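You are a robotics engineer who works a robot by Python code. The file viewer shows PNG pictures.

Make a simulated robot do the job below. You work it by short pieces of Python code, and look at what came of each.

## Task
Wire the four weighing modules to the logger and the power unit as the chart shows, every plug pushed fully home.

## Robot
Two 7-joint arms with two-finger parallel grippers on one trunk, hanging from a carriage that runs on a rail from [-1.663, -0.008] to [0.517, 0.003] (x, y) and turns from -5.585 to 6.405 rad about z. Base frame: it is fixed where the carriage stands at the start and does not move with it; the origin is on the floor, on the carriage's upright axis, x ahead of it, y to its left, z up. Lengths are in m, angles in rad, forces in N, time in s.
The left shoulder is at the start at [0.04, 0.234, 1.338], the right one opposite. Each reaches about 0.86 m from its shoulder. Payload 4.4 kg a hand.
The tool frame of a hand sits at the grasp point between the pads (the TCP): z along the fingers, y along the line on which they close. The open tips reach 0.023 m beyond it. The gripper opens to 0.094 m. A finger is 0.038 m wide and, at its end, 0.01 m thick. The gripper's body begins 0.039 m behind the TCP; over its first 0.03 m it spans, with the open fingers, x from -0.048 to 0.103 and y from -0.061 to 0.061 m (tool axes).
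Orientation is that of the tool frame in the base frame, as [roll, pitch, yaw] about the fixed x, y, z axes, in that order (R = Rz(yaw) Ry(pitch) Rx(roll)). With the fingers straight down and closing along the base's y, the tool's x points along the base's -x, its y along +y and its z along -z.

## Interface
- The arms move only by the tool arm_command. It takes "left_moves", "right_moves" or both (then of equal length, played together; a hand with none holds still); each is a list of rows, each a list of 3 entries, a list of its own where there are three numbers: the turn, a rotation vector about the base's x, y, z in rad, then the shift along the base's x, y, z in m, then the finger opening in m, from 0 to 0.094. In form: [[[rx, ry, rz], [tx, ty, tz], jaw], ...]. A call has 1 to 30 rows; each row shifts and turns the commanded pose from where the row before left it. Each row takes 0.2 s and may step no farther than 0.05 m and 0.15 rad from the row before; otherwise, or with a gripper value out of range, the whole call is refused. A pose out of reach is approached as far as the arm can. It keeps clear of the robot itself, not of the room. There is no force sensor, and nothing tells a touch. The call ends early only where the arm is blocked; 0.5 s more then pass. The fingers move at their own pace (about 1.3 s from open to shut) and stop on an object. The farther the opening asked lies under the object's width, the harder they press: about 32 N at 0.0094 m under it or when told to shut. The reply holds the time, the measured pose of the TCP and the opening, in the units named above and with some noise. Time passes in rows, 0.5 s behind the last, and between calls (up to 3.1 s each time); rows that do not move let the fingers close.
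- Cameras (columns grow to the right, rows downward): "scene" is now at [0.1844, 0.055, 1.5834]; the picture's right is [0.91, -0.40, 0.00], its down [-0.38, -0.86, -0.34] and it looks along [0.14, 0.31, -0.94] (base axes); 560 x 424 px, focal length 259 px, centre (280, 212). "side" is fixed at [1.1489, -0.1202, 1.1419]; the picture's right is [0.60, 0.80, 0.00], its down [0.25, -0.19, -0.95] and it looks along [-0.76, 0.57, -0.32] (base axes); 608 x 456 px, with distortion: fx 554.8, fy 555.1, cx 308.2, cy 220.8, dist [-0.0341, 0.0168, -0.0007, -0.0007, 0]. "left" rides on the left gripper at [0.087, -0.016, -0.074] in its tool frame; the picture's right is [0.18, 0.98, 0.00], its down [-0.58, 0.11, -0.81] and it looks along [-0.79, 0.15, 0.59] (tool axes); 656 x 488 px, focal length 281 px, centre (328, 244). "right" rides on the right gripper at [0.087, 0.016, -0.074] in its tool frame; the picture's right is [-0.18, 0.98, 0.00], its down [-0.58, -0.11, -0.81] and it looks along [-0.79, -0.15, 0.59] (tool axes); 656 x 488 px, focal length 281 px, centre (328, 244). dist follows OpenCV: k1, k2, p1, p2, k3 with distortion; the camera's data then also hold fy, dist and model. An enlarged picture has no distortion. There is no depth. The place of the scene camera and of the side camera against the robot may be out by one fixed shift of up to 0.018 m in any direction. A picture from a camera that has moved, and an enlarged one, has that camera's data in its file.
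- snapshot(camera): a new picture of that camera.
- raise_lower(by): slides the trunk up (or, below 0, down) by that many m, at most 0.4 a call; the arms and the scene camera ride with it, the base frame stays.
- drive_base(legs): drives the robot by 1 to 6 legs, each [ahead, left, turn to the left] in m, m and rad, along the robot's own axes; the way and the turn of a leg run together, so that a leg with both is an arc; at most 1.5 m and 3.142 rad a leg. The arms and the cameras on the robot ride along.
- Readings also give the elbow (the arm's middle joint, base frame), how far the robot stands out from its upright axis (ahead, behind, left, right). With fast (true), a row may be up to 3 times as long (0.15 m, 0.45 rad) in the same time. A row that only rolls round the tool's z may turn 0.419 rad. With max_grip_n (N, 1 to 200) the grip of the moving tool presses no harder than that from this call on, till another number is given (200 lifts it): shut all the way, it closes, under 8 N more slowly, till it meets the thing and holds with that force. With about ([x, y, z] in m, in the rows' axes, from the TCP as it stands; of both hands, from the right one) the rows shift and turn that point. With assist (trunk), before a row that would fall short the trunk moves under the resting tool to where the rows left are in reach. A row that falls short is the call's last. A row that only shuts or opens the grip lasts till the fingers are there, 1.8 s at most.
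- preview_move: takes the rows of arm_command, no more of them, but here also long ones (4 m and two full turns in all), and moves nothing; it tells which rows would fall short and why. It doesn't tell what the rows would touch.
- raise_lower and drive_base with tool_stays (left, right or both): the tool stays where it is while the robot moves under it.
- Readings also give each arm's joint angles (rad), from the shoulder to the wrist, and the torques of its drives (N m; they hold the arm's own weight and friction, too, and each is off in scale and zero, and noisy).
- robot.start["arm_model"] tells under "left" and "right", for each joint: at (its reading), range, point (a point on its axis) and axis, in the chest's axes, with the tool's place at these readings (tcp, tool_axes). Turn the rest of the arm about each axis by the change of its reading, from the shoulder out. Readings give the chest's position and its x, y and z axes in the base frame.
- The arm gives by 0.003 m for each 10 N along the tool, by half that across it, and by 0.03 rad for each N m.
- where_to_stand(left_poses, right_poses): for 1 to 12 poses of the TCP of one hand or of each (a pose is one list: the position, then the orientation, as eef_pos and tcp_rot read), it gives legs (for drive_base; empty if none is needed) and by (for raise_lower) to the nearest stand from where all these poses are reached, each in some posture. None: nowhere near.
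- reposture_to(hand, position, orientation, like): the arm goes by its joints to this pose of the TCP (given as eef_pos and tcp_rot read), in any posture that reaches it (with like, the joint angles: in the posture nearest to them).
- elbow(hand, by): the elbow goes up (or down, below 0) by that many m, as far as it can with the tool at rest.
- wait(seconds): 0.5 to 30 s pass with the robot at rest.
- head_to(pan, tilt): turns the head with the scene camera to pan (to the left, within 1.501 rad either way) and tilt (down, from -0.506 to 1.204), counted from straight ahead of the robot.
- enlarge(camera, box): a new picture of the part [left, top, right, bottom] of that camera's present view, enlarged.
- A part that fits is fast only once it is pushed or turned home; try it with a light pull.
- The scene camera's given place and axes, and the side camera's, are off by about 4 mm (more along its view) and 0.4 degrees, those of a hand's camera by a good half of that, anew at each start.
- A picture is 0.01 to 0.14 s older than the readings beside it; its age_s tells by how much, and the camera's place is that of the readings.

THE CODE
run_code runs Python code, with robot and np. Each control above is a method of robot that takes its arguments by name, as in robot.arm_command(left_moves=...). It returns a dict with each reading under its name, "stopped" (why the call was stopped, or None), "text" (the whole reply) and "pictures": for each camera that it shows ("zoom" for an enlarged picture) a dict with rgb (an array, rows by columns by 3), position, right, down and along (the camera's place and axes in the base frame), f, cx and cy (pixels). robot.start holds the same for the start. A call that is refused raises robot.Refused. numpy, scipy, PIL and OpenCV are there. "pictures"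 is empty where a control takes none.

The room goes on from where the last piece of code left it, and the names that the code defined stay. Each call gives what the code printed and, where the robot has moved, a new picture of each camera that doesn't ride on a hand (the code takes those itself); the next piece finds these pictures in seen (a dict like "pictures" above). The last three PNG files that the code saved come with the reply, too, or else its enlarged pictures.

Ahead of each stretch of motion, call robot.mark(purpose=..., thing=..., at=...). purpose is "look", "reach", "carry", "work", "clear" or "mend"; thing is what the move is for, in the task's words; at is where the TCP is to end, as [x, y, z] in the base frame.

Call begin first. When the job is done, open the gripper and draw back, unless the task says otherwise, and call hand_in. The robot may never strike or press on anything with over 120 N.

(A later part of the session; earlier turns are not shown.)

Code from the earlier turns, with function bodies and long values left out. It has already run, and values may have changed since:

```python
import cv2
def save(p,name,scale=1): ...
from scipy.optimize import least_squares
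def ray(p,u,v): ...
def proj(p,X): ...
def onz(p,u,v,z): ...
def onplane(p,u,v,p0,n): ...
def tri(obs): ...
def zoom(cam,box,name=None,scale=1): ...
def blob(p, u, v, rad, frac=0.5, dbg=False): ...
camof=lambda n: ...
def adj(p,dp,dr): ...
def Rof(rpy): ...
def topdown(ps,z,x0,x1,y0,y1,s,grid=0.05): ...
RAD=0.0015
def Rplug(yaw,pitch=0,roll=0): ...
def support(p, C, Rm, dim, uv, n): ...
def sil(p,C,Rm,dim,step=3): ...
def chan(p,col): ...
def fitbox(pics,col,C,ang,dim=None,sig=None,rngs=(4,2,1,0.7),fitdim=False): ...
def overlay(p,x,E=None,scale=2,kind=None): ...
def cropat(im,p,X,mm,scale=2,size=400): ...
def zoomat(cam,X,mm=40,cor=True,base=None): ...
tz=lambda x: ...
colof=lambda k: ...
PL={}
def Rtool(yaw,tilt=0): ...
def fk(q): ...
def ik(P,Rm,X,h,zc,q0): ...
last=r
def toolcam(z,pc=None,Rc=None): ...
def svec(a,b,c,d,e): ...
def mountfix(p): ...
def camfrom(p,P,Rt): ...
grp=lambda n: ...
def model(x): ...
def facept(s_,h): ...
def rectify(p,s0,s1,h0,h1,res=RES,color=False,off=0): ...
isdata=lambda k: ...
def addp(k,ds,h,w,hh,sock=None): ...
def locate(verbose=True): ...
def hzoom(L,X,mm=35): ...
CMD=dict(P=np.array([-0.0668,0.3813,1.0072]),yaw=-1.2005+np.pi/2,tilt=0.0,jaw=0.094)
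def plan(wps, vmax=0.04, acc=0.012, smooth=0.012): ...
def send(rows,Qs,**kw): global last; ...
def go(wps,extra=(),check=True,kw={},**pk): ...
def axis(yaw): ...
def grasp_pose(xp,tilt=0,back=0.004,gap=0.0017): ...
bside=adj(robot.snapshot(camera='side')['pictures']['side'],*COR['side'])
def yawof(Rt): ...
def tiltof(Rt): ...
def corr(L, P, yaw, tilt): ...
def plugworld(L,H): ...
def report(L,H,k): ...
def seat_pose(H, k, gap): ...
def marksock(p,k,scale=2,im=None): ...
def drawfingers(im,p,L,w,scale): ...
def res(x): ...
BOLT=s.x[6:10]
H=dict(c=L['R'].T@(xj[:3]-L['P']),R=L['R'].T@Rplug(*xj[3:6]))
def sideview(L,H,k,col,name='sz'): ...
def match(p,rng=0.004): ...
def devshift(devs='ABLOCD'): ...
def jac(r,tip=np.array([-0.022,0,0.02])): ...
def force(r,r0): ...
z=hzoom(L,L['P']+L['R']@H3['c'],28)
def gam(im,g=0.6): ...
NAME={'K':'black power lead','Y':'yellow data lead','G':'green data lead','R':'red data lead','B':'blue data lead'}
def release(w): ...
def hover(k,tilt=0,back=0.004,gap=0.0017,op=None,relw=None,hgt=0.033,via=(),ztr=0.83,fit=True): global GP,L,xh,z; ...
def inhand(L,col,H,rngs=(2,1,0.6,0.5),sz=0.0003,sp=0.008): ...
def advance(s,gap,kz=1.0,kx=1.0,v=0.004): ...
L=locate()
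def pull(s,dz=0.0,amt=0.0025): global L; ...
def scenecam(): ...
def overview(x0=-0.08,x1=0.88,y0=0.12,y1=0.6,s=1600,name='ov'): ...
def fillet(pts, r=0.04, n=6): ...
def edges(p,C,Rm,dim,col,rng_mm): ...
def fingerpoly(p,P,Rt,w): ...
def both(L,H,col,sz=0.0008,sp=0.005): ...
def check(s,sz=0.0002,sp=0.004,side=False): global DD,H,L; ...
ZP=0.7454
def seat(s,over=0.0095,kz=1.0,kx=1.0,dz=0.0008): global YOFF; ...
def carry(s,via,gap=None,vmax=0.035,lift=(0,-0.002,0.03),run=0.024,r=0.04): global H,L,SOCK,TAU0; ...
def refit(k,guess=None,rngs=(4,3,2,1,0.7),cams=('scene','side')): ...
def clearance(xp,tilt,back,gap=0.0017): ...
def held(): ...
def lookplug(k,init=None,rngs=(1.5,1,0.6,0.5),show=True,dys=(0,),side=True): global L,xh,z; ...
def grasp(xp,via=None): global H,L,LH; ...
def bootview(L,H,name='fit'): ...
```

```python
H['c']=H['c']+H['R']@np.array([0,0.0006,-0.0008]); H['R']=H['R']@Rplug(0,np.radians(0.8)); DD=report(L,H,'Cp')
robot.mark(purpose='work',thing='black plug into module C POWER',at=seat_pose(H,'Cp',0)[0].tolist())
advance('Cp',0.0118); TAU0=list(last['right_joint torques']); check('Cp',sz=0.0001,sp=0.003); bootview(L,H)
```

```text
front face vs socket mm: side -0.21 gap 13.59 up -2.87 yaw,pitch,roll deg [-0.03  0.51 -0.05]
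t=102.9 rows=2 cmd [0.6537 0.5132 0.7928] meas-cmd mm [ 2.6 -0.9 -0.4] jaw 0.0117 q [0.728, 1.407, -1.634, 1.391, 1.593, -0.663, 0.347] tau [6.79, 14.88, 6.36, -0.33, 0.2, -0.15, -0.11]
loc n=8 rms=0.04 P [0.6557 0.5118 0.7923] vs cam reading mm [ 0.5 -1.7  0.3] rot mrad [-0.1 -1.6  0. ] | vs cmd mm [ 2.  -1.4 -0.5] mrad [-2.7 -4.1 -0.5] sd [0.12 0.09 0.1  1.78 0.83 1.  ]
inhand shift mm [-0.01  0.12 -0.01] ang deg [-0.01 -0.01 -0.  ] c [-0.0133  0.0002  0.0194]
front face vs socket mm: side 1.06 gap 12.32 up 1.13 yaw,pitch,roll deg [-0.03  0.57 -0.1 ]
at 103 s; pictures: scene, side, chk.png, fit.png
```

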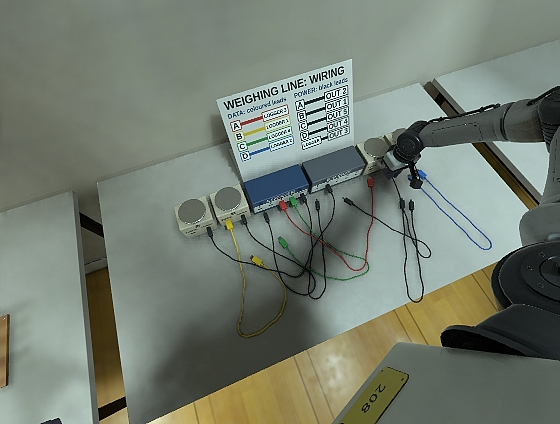

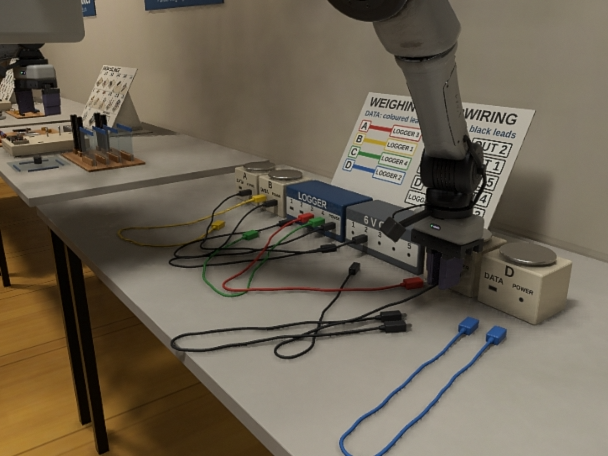

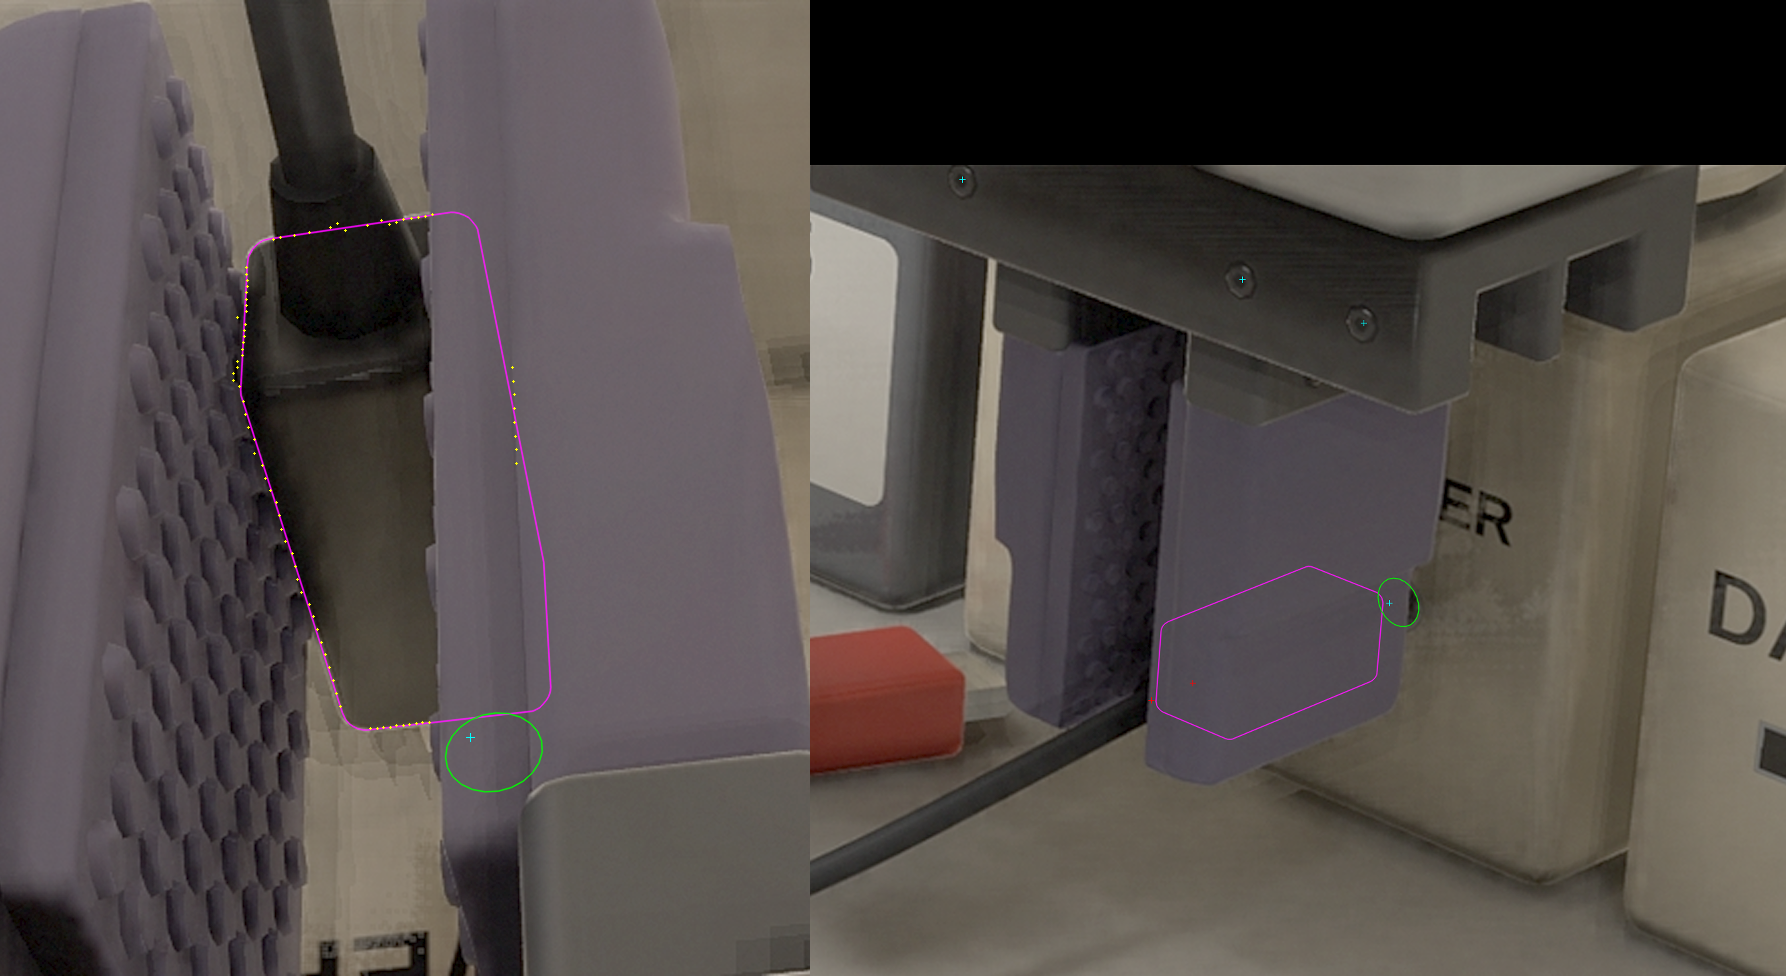

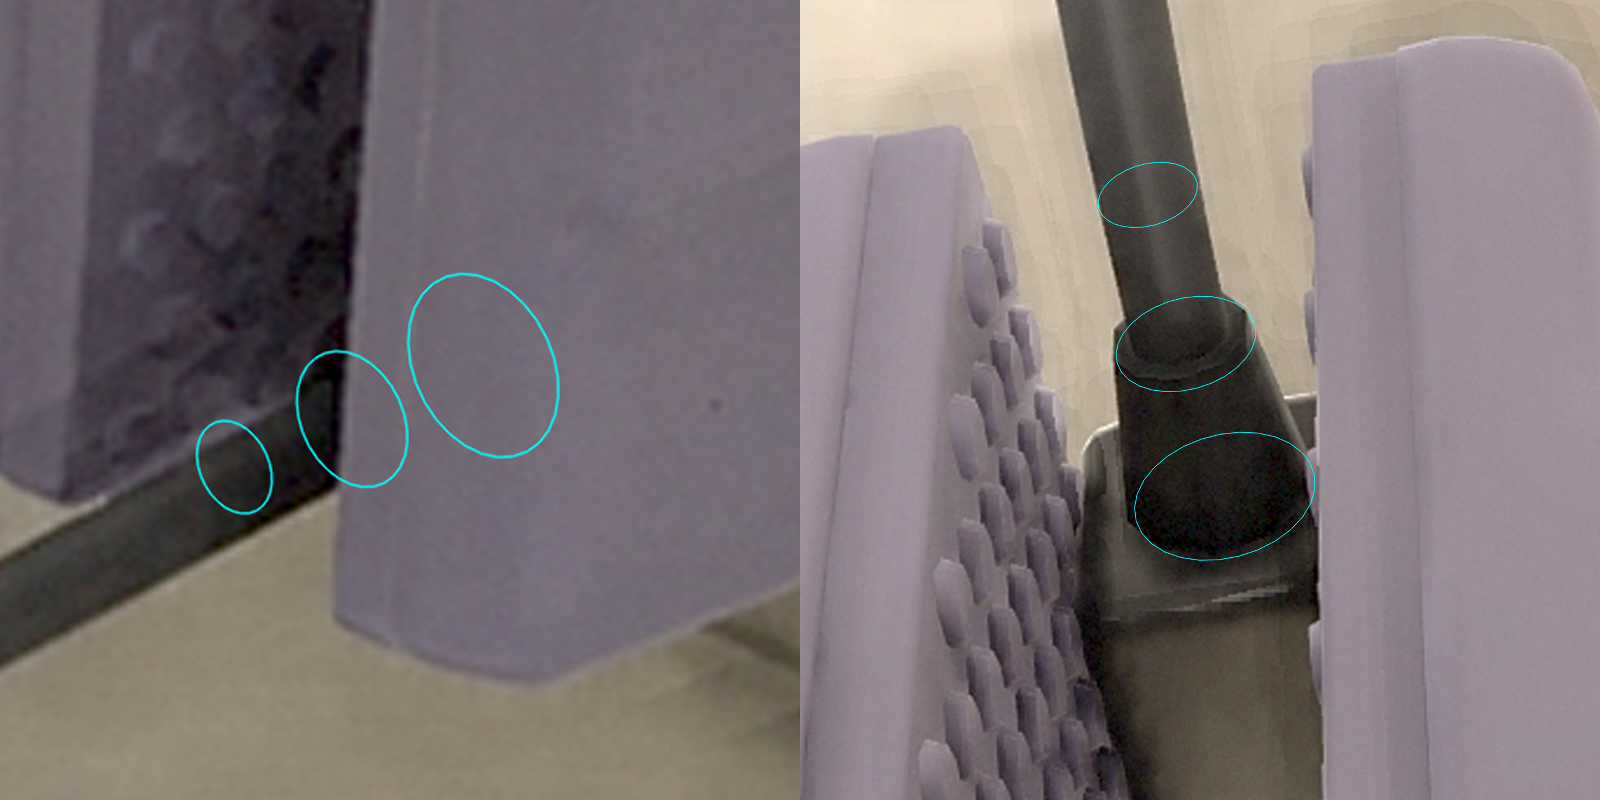

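```python
ok=seat('Cp',kz=0.2,kx=0.45)
save(refit('Rb',(0.593,0.515,-20)),'fit')
for t,b_ in((6,0.009),(7,0.009),(8,0.009)): clearance(PL['Rb'],np.radians(t),b_)
```

```text
t=104.3 rows=5 cmd [0.6531 0.5351 0.7934] meas-cmd mm [ 0.6 -9.5 -1.8] jaw 0.0117 q [0.742, 1.372, -1.609, 1.328, 1.63, -0.712, 0.297] tau [13.14, 14.42, 11.52, -3.43, -0.84, 2.28, 0.01]
force N [ 2.8 15.8 -3.3] resid [ 0.36 -0.41  0.14  0.29 -0.22 -0.1   0.06]
loc n=13 rms=0.05 P [0.6546 0.5251 0.7914] vs cam reading mm [ 2.5 -1.1  0.7] rot mrad [-0.1 -0.9  0.4] | vs cmd mm [ 1.4 -9.9 -2. ] mrad [-17.1  -3.    2. ] sd [0.09 0.07 0.08 1.74 0.77 0.92]
inhand shift mm [-0.02  0.   -0.01] ang deg [ 0.01 -0.02 -0.  ] c [-0.0133  0.0002  0.0194]
front face vs socket mm: side -0.17 gap -0.74 up -0.15 yaw,pitch,roll deg [ 0.12 -0.28 -0.04]
t=105.2 rows=3 cmd [0.6532 0.5227 0.7926] meas-cmd mm [ 0.3  2.6 -1.4] jaw 0.0117 q [0.73, 1.382, -1.613, 1.347, 1.613, -0.686, 0.321] tau [6.7, 16.9, 5.74, 0.21, 0.37, -0.51, -0.16]
force N [-0.2 -3.4  4.8] resid [ 0.07  0.47 -0.43  0.17  0.05  0.11 -0.05]
loc n=14 rms=0.04 P [0.6544 0.5248 0.7911] vs cam reading mm [ 1.6 -2.1  0.9] rot mrad [-0.  -0.6 -0.5] | vs cmd mm [ 1.3  2.1 -1.5] mrad [-4.3 -3.2 -0.8] sd [0.09 0.07 0.08 1.74 0.76 0.92]
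inhand shift mm [-0.03 -0.33 -0.02] ang deg [-0.01 -0.02 -0.01] c [-0.0129  0.0002  0.0194]
front face vs socket mm: side -0.21 gap -0.37 up -0.18 yaw,pitch,roll deg [-0.04  0.43 -0.06]
moved under pull mm 0.37
Rb [0.5928 0.5157 0.7455] [-20.3  -0.6   0. ] 114
['box dy 3.8 dz -3.2', 'rail dy 14.1 dz -12.4', 'body dy 10.6 dz 7.0']
['box dy 5.0 dz -2.1', 'rail dy 15.1 dz -11.8', 'body dy 11.9 dz 7.7']
['box dy 6.1 dz -1.1', 'rail dy 16.1 dz -11.1', 'body dy 13.3 dz 8.4']
at 105 s; pictures: scene, side, chk.png, fit.png
```

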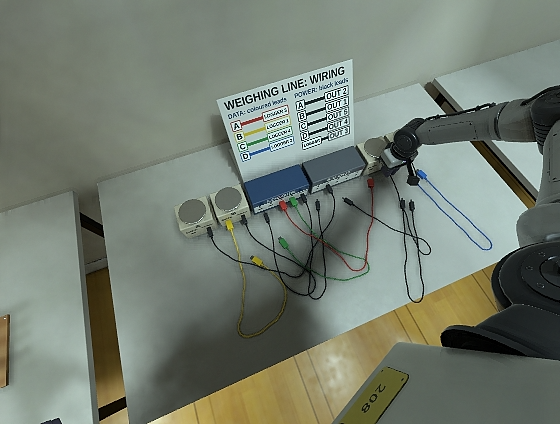

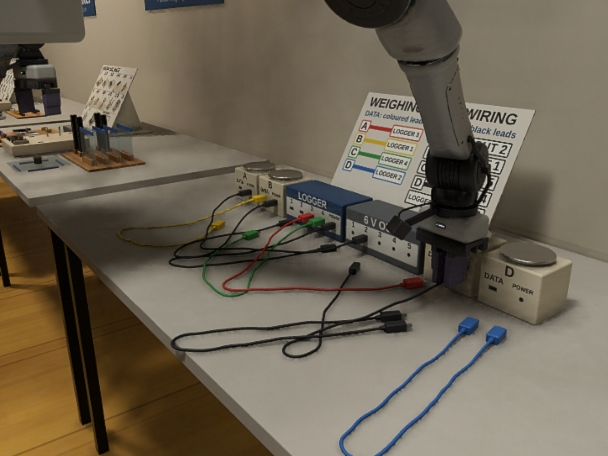

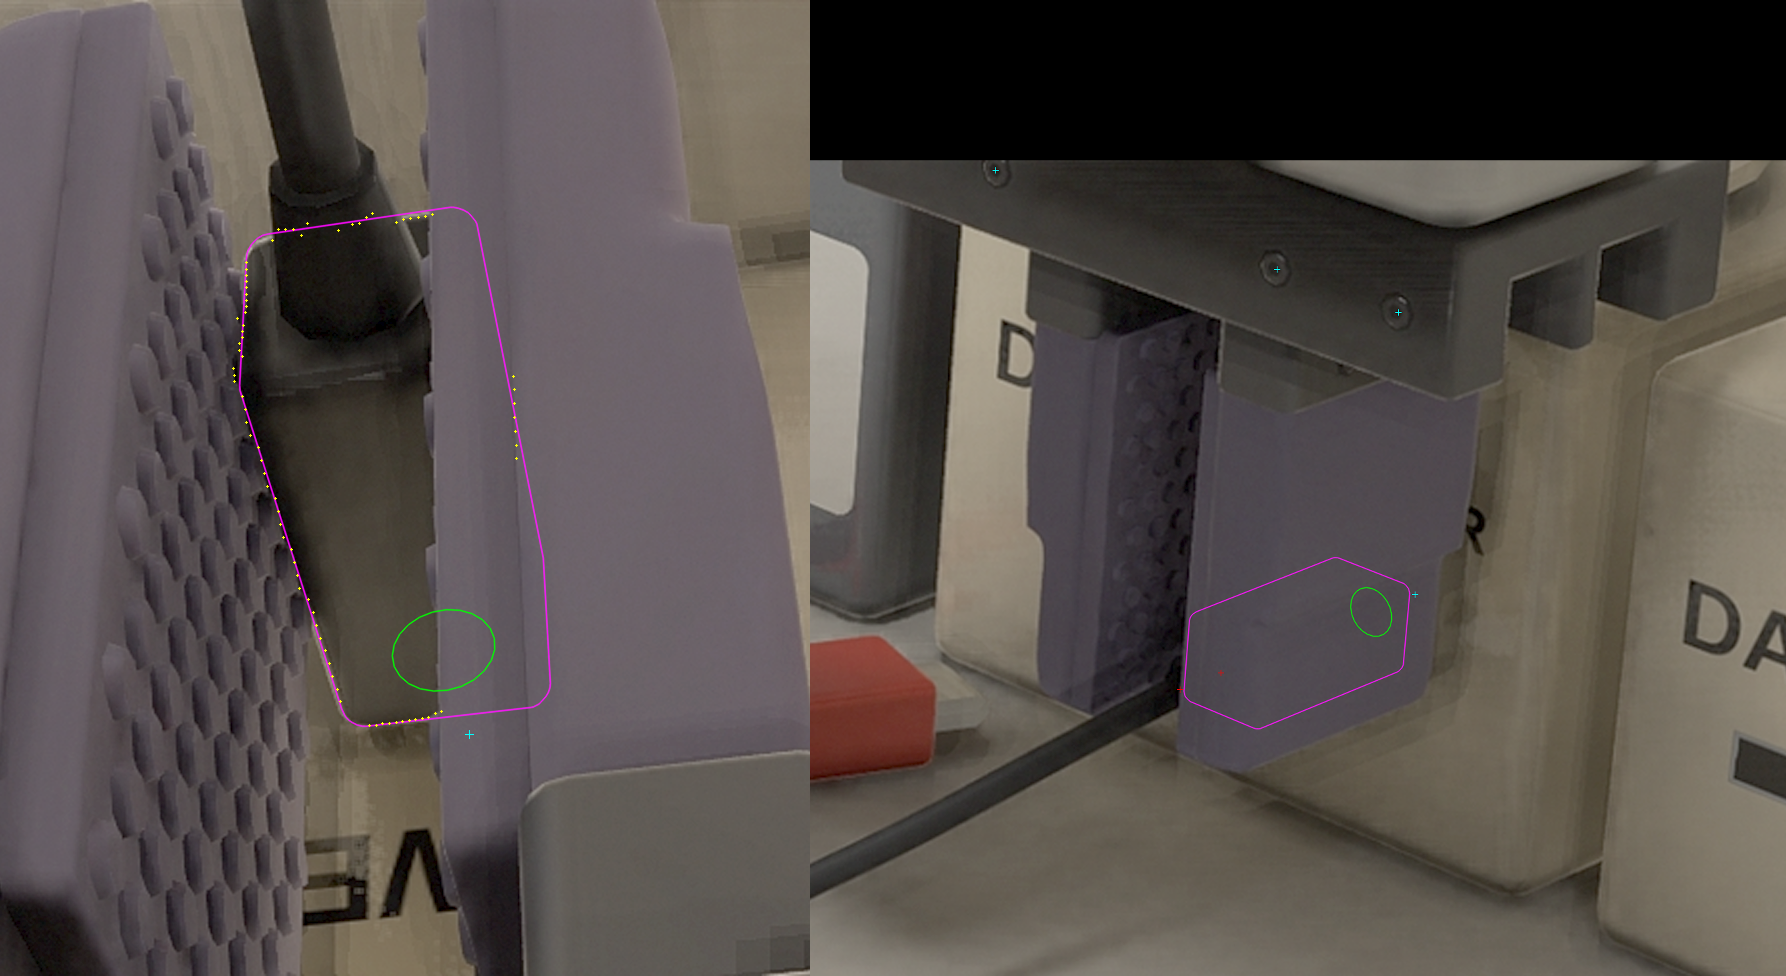

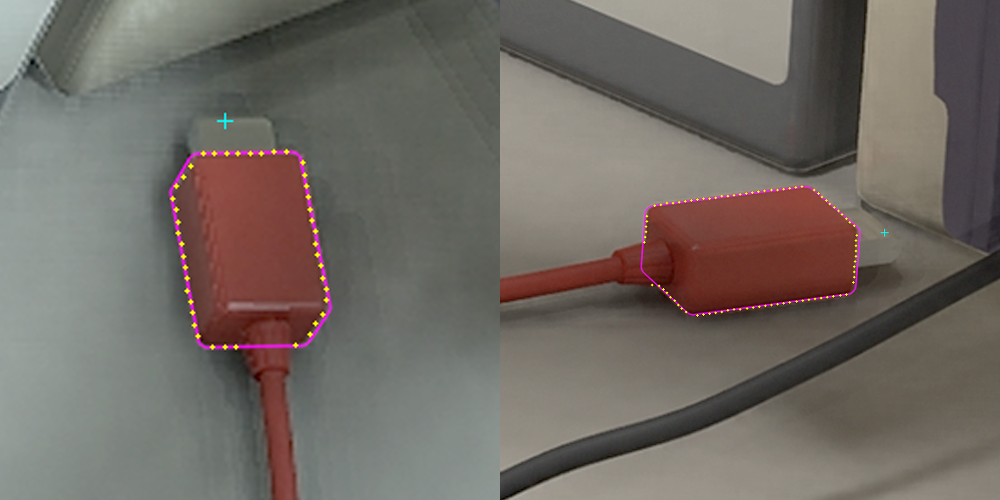

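```python
refit('K4b')
hover('K4b',back=0.006,relw=0.020,ztr=0.825)
```

```text
K4b [0.488  0.4811 0.7455] [29.9  0.  -0.1] 58
t=106.1 rows=1 cmd [0.6532 0.5227 0.7926] meas-cmd mm [0.9 0.6 0.2] jaw 0.0197 q [0.73, 1.388, -1.613, 1.358, 1.609, -0.686, 0.326] tau [7.36, 15.25, 5.94, -0.23, 0.1, -0.04, -0.2]
t=108.4 rows=9 cmd [0.4917 0.4728 0.7969] meas-cmd mm [-0.3 -0.8 -0.2] jaw 0.0197 q [0.805, 1.323, -1.662, 1.799, 1.1, -0.826, 0.524] tau [8.6, 10.85, 6.94, 1.78, 0.11, -0.15, -0.2]
loc n=9 rms=0.03 P [0.4928 0.4719 0.7968] vs cam reading mm [ 0.6 -1.4  1.3] rot mrad [ 0.1 -0.5  1.5] | vs cmd mm [ 1.1 -0.9 -0.1] mrad [ 2.3 -1.1 -1.9] sd [0.15 0.15 0.17 1.75 0.47 0.73]
K4b fit [0.488  0.4809 0.7454] yaw 30.0 inl 89 moved mm [ 0.1 -0.1 -0.1]
at 108 s; pictures: scene, side, hz.png
```

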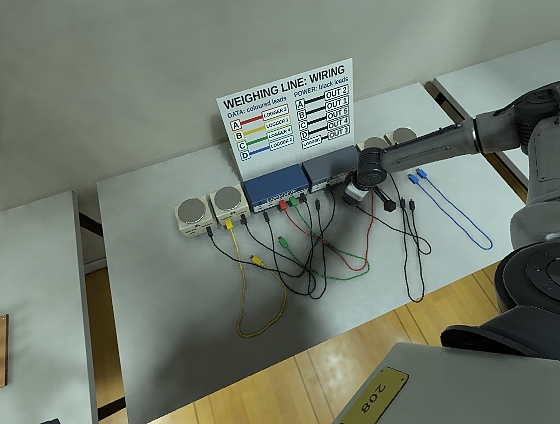

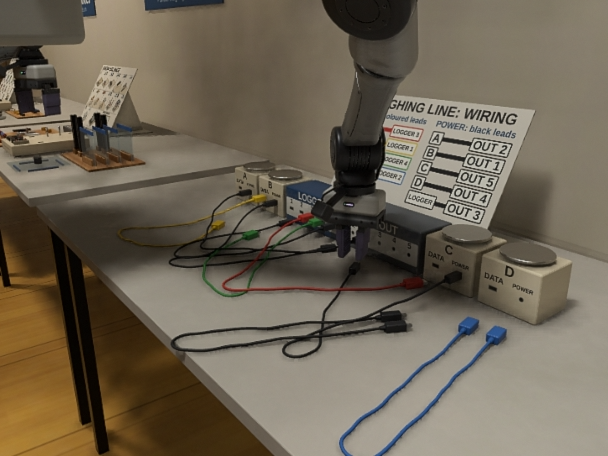

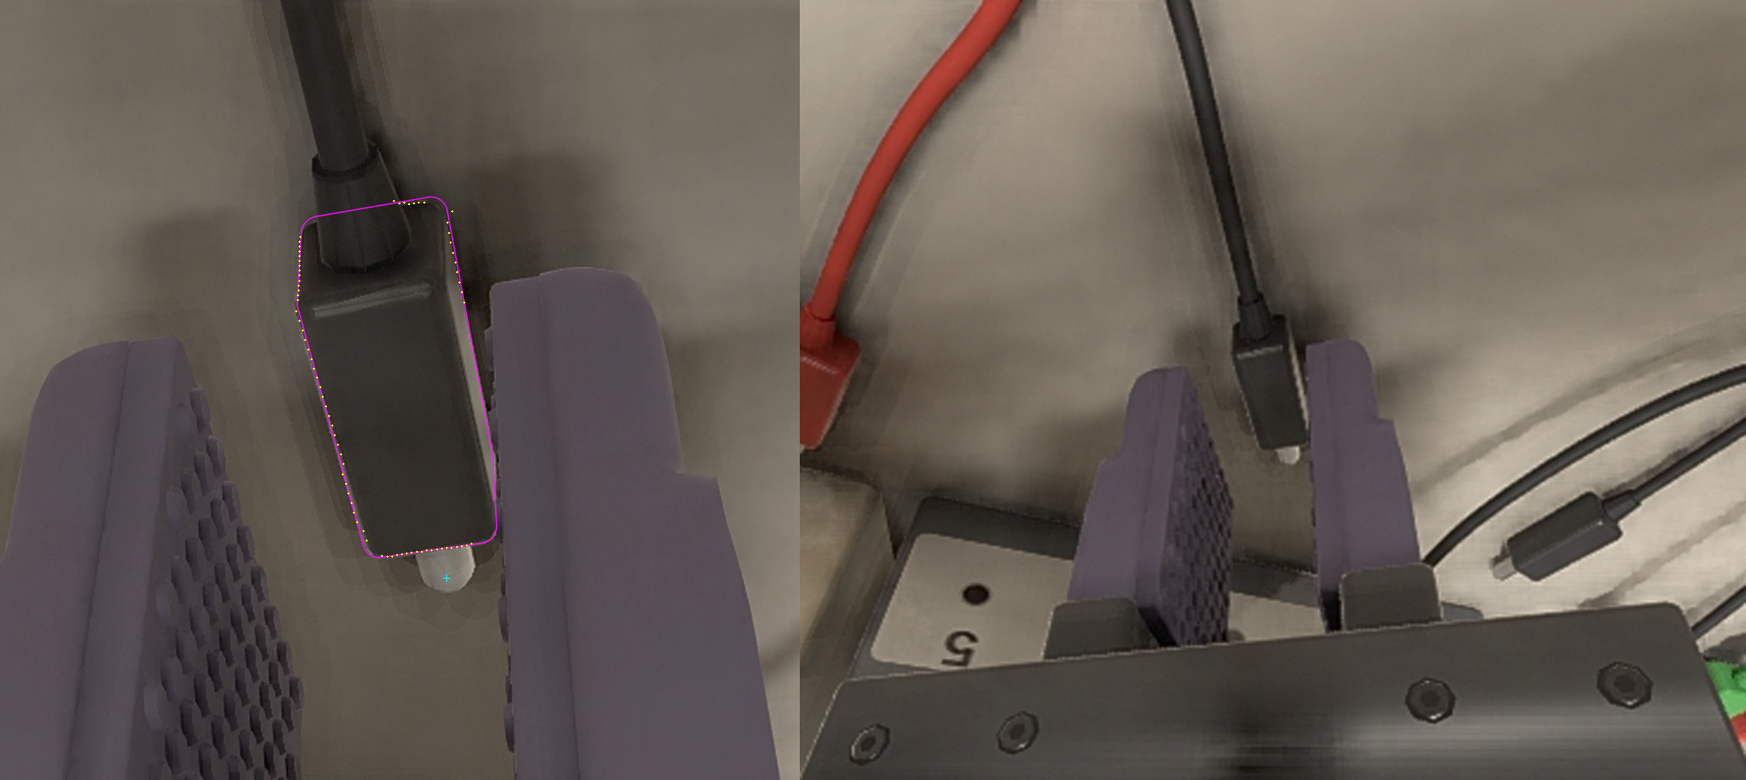

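```python
BY=[-BOLT[2],-BOLT[3],BOLT[3],BOLT[2]]
def railpatch(p,P,Rt,y0,half):
    g=np.arange(-half,half+1)*0.00015; Y,Zz=np.meshgrid(y0-g,BOLT[1]+g); G=P+np.stack([np.full(Y.shape,BOLT[0]-0.0003),Y,Zz],-1)@Rt.T
    uv=(proj(p,G)-0.5).astype(np.float32); H_,W=p['rgb'].shape[:2]
    if uv.min()<0 or uv[...,0].max()>W-1 or uv[...,1].max()>H_-1: return None
    return cv2.GaussianBlur(cv2.remap(np.log(np.asarray(p['rgb']).astype(np.float32).mean(2)+10),uv[...,0],uv[...,1],cv2.INTER_CUBIC),(0,0),1.5)
def railzoom(P,Rt): return zoomat('side',P+Rt@[BOLT[0],0,BOLT[1]],mm=42,base=bside)
p=railzoom(L['P'],L['R']); BT=np.mean([railpatch(p,L['P'],L['R'],y_,22) for y_ in BY],0)
def boltobs(P,Rt):
    if (Rt[:,0]@(bside['position']-P))/np.linalg.norm(bside['position']-P)<0.3: return None,[]
    p=railzoom(P,Rt); out=[]
    for y_ in BY:
        im=railpatch(p,P,Rt,y_,22+24)
        if im is None: continue
        c=cv2.matchTemplate(im,BT,cv2.TM_CCOEFF_NORMED); _,mx,_,(i,j)=cv2.minMaxLoc(c)
        if mx>0.55 and 0<i<48 and 0<j<48: out.append((np.array([BOLT[0]-0.0003,y_,BOLT[1]]),proj(p,P+Rt@[BOLT[0]-0.0003,y_-(i-24)*0.00015,BOLT[1]+(j-24)*0.00015]),round(mx,2),(i-24)*0.15,(j-24)*0.15))
    return p,out
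print([o[2:] for o in boltobs(L['P'],L['R'])[1]])
def refine_with_bolts(L,xp,col):
    # at the grip: combine readings, bolts (side view) and the plug's known place (hand view)
    p,ob=boltobs(L['P'],L['R']); print('bolts',[(o[2],round(o[3],2),round(o[4],2)) for o in ob])
    if len(ob)<2: return L['P'],False
    def r(w):
        P=L['P']+w*np.array([0.0006,0.0006,0.001]); d=np.concatenate([(proj(p,P+L['R']@o[0])-o[1]) for o in ob])/(p['f']*0.00025/np.linalg.norm(p['position']-P))
        return np.r_[np.sign(d)*np.sqrt(4*np.log1p(d*d/4)),w]
    return L['P']+least_squares(r,np.zeros(3)).x*np.array([0.0006,0.0006,0.001]),True
def grasp(xp,via=None):
    global H,L,LH
    k=GP['k']; LH=L; G=grasp_pose(xp,GP['tilt'],GP['back'],GP['gap']); Pc,yc,tc=corr(L,G,xp[3],GP['tilt'])
    Pc[2]=G[2]-0.5*((L['P']-L['cmd'])[2]-0.0002)
    robot.mark(purpose='reach',thing=NAME[k[0]]+' plug',at=G.tolist())
    wps=[(Pc+[0,0,0.018],yc,tc,GP['op'])] if via is None else [(Pc+np.array(v),yc,tc,GP['op'],0.009) for v in via]
    if not go(wps+[(Pc,yc,tc,GP['op'],0.009)],extra=[0.0],smooth=0.003 if via is None else 0.001): return
    L=locate(); P,okb=refine_with_bolts(L,xp,colof(k))
    if not okb and L['n']<3: P=0.5*(P+G)
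    print('TCP z',L['P'][2].round(4),'with bolts',P[2].round(4),'planned',G[2].round(4))
    Rt=L['R']; c=Rt.T@(np.r_[xp[:2],ZP]-P); c[1]=0.0003
    H=dict(c=c,R=Rt.T@Rplug(yawof(Rt)))
    H,im=inhand(L,colof(k),H,rngs=(1.5,1,0.6,0.5),sz=0.00015,sp=0.004); save(gam(im),'hz',0.7)
grasp(xh)
if held(): carry('O5',[(0.535,0.475,0.792)],lift=(0.004,-0.003,0.022),vmax=0.025,run=0.02); bootview(L,H)
```

```text
[(0.99, 0.0, 0.0), (0.99, -0.15, 0.0), (1.0, 0.15, 0.0)]
t=110.3 rows=5 cmd [0.4919 0.4731 0.7644] meas-cmd mm [1.  1.2 1. ] jaw 0.0118 q [0.761, 1.262, -1.67, 1.709, 1.089, -0.768, 0.51] tau [8.09, 11.98, 6.02, 2.04, 0.09, -0.09, -0.02]
loc n=2 rms=0.04 P [0.4932 0.4736 0.7649] vs cam reading mm [ 0.9 -0.9  0. ] rot mrad [-0.2  0.3 -0. ] | vs cmd mm [1.3 0.4 0.5] mrad [1.2 3.5 1.7] sd [0.51 1.   0.43 1.79 1.74 1.77]
bolts [(0.93, -0.6, 0.15), (0.99, -0.75, 0.3), (0.97, -0.45, 0.3)]
TCP z 0.7649 with bolts 0.7647 planned 0.7642
inhand shift mm [0.03 0.35 0.  ] ang deg [ 0.01 -0.04  0.  ] c [-0.0094  0.0003  0.0193]
t=112.9 rows=11 cmd [0.5465 0.5145 0.791 ] meas-cmd mm [ 0.1 -0.9  1.3] jaw 0.0118 q [0.759, 1.33, -1.58, 1.592, 1.302, -0.785, 0.74] tau [8.37, 13.06, 7.09, 1.45, 0.07, 0.01, -0.02]
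loc n=15 rms=0.04 P [0.5483 0.5141 0.7917] vs cam reading mm [ 1.6 -2.4  1.1] rot mrad [ 0.3 -0.9  0.4] | vs cmd mm [ 1.8 -0.4  0.7] mrad [-2.5  0.4  2.3] sd [0.08 0.07 0.08 1.66 0.41 0.52]
both: shift mm [ 0.02  0.3  -0.21] side pts 0
inhand shift mm [ 0.    0.14 -0.06] ang deg [ 0.   -0.05 -0.01] c [-0.0096  0.0002  0.0194]
front face vs socket mm: side 0.51 gap 13.40 up 0.27 yaw,pitch,roll deg [ 0.13 -0.2  -0.12]
at 113 s; pictures: scene, side, hz.png, chk.png, fit.png
```

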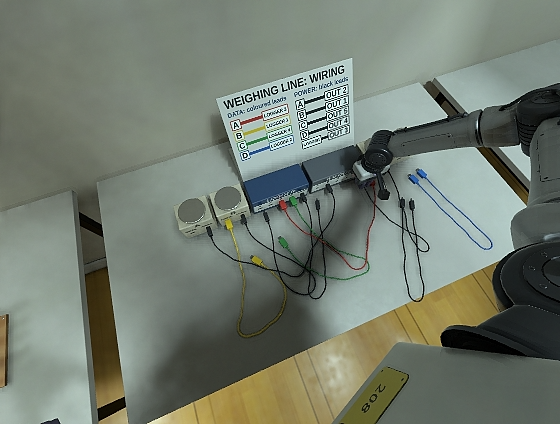

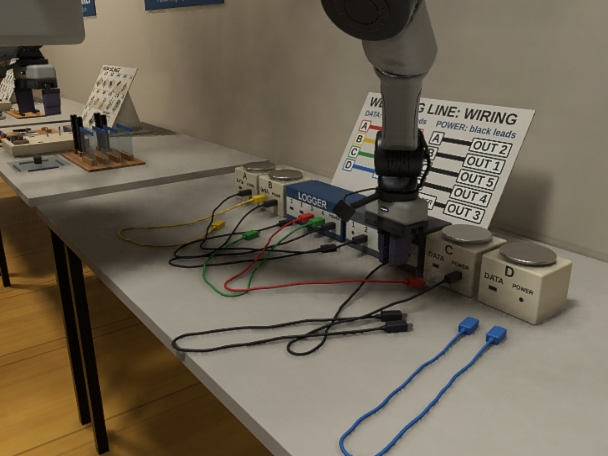

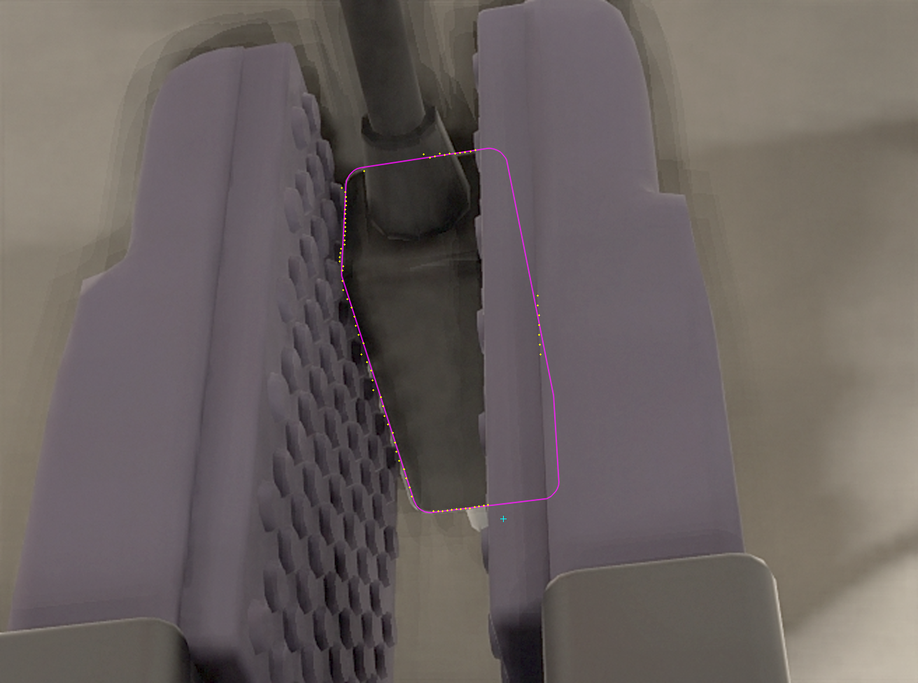

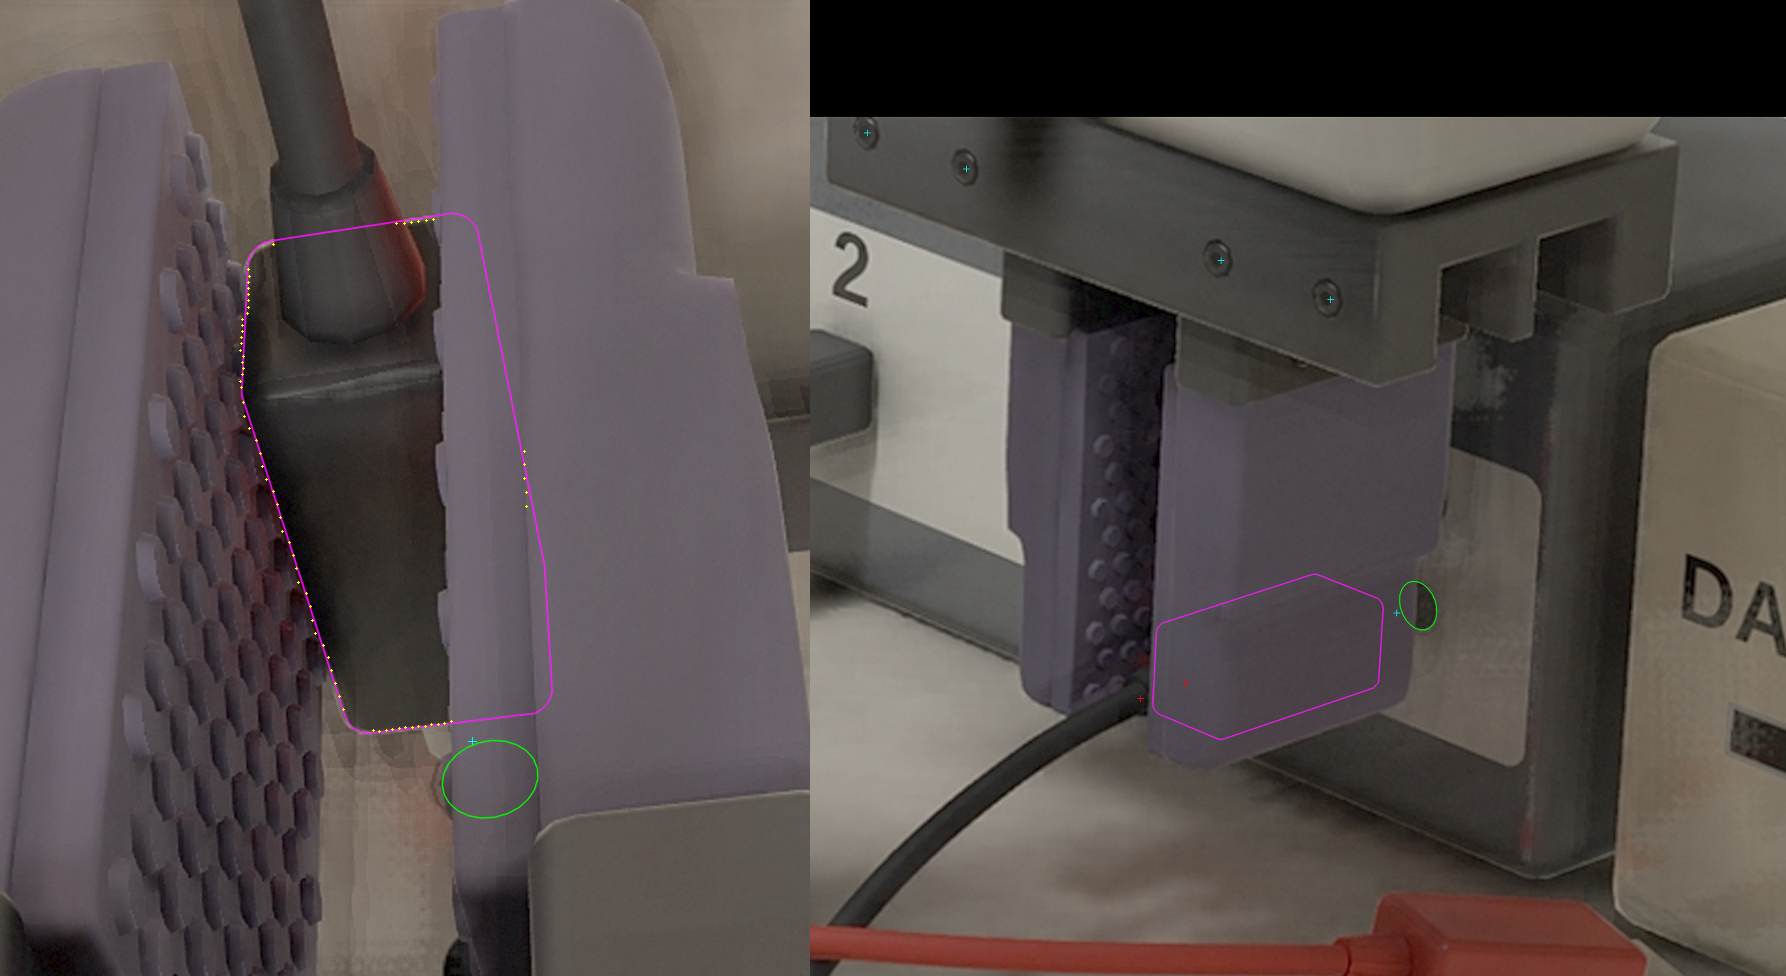

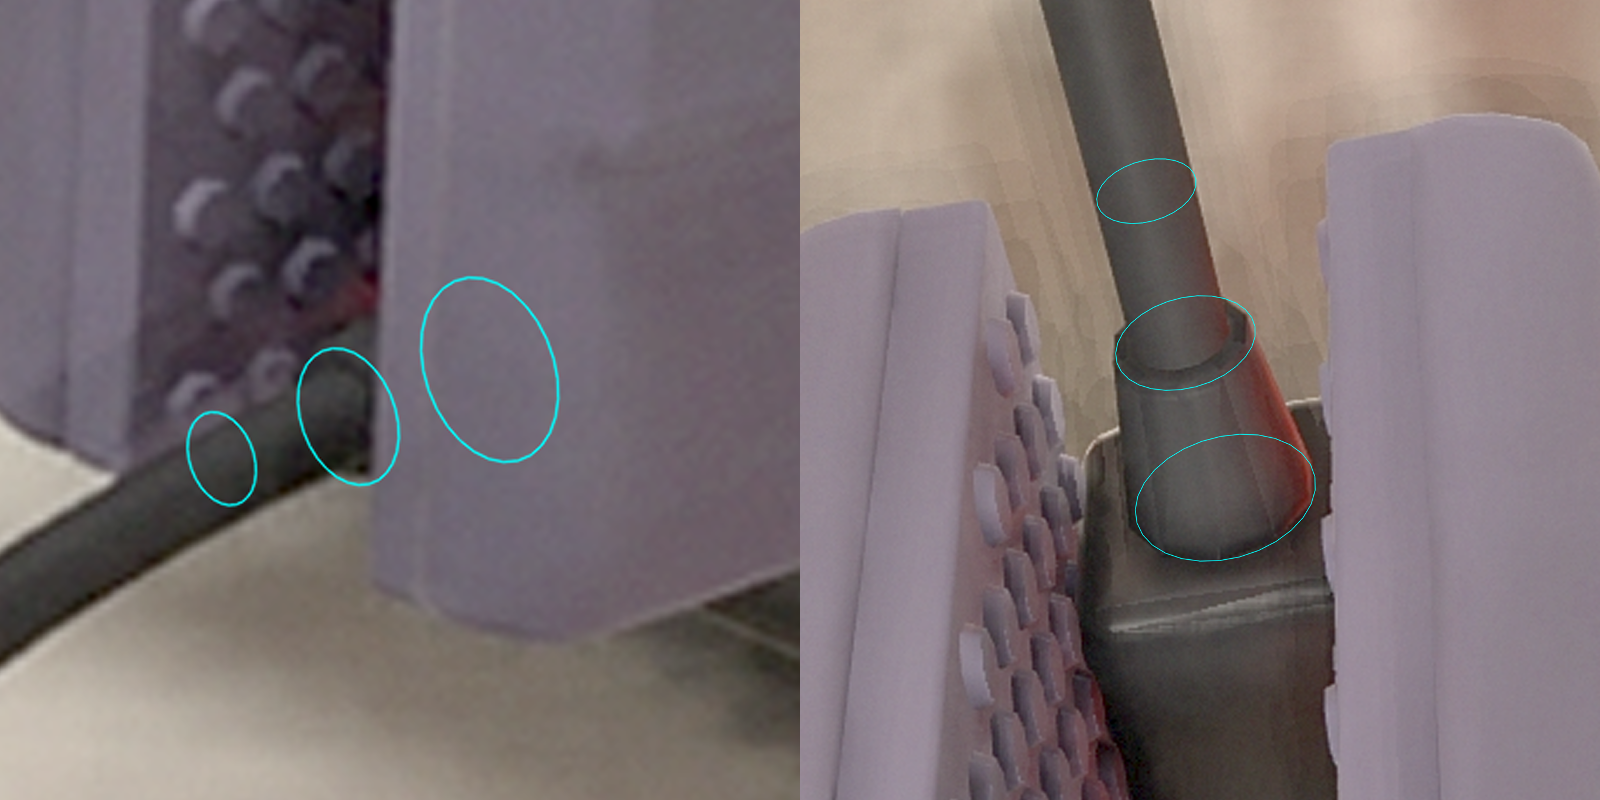

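```python
ok=seat('O5')
print(ok)
```

```text
t=114.4 rows=6 cmd [0.5459 0.5374 0.7915] meas-cmd mm [ 0.5 -8.8  0.7] jaw 0.0118 q [0.775, 1.3, -1.562, 1.532, 1.346, -0.815, 0.681] tau [12.8, 12.24, 10.64, -2.59, -1.35, 1.74, -0.05]
force N [ 1.9 15.4 -7.9] resid [ 0.22 -0.38  0.07 -0.09 -0.04 -0.09 -0.07]
loc n=17 rms=0.03 P [0.5477 0.5283 0.7911] vs cam reading mm [ 0.3 -2.1  0.6] rot mrad [ 0.   0.2 -0.6] | vs cmd mm [ 1.8 -9.1 -0.4] mrad [-10.    0.1   5.1] sd [0.07 0.06 0.07 1.67 0.5  0.59]
inhand shift mm [-0.01  0.21 -0.01] ang deg [-0.   -0.01 -0.  ] c [-0.0098  0.0002  0.0194]
front face vs socket mm: side -0.10 gap -0.86 up -0.52 yaw,pitch,roll deg [ 0.29 -0.63 -0.13]
t=115.3 rows=3 cmd [0.546  0.5259 0.7907] meas-cmd mm [0.3 2.5 1.2] jaw 0.0118 q [0.764, 1.307, -1.562, 1.55, 1.325, -0.801, 0.707] tau [7.99, 12.14, 6.51, 2.49, 0.48, -0.28, -0.2]
force N [-1.5 -3.2  1.5] resid [ 0.33 -0.25 -0.02 -0.26  0.03 -0.06 -0.15]
loc n=17 rms=0.03 P [0.5476 0.5281 0.7909] vs cam reading mm [ 1.8 -1.1  2.1] rot mrad [ 0.2  0.4 -1.1] | vs cmd mm [1.6 2.2 0.1] mrad [ 0.2 -1.4  2.4] sd [0.07 0.06 0.07 1.68 0.5  0.6 ]
inhand shift mm [-0.01 -0.03 -0.01] ang deg [-0.   -0.01 -0.  ] c [-0.0097  0.0002  0.0194]
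front face vs socket mm: side -0.14 gap -0.81 up -0.53 yaw,pitch,roll deg [ 0.13 -0.06 -0.22]
moved under pull mm 0.06
True
at 115 s; pictures: scene, side, chk.png
```

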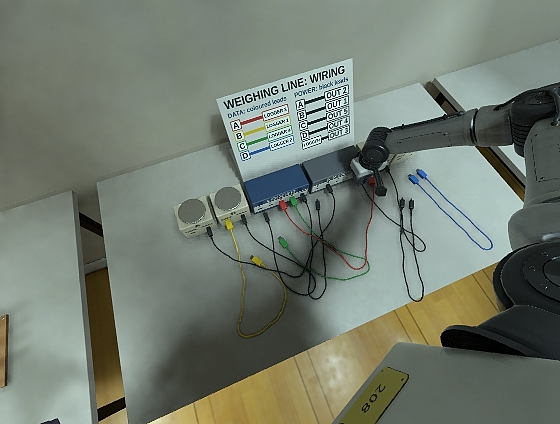

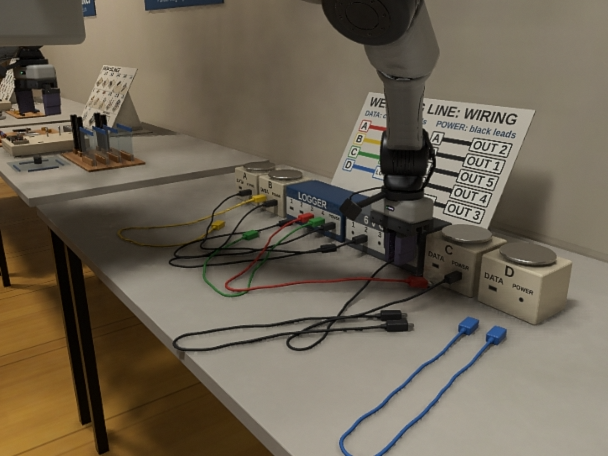

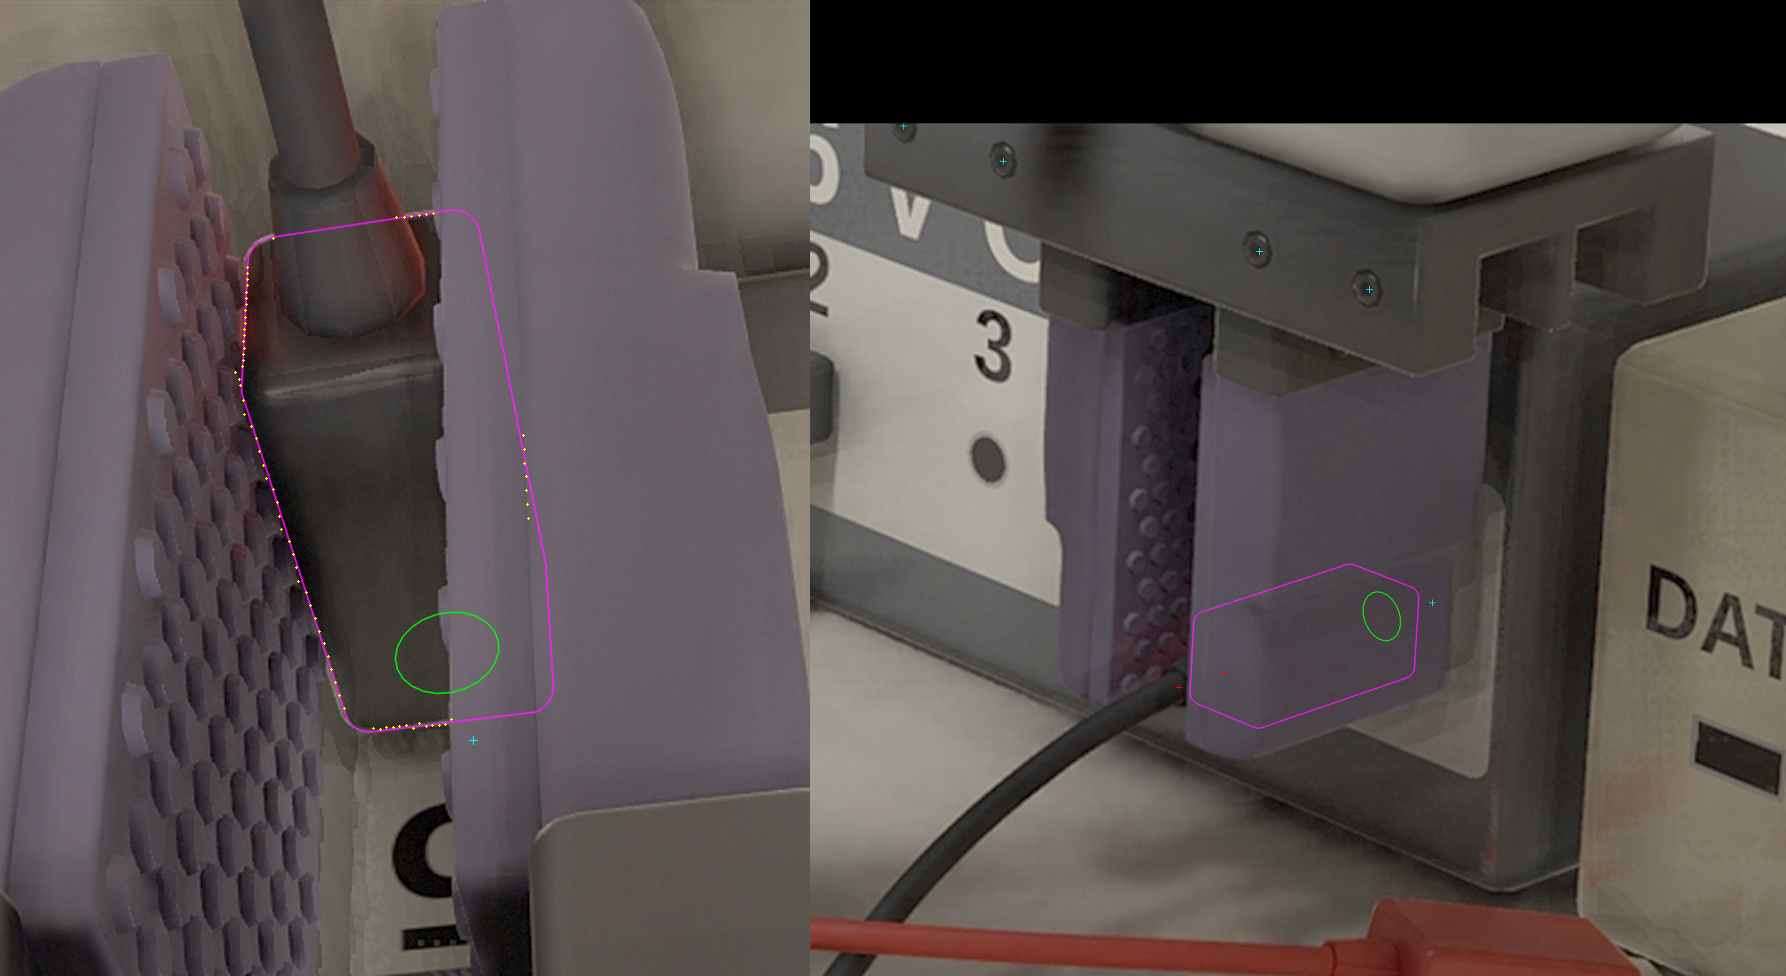

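```python
im=refit('K3b'); save(im,'fit')
print(PL['K3b'])
for t in (0,4,7):
    for b in (0.006,0.009):
        print(t,b); clearance(PL['K3b'],np.radians(t),b)
overview()
import inspect
```

```text
K3b [0.387  0.5048 0.7456] [-20.7  -0.   -0. ] 50
[ 0.387   0.5048  0.7456 -0.3615 -0.0002 -0.      0.0064  0.0149  0.0063]
0 0.006
['box dy 4.1 dz -9.8', 'rail dy 15.0 dz -16.8', 'body dy 9.7 dz 2.2']
0 0.009
['box dy 6.9 dz -9.8', 'rail dy 17.8 dz -16.8', 'body dy 12.5 dz 2.2']
4 0.006
['box dy 8.7 dz -5.3', 'rail dy 19.1 dz -13.8', 'body dy 15.0 dz 5.5']
4 0.009
['box dy 11.5 dz -5.3', 'rail dy 21.9 dz -13.8', 'body dy 17.8 dz 5.5']
7 0.006
['box dy 12.2 dz -2.1', 'rail dy 22.1 dz -11.8', 'body dy 19.0 dz 7.7']
7 0.009
['box dy 15.0 dz -2.1', 'rail dy 24.9 dz -11.8', 'body dy 21.8 dz 7.7']
at 115 s; pictures: fit.png, ov.png
```

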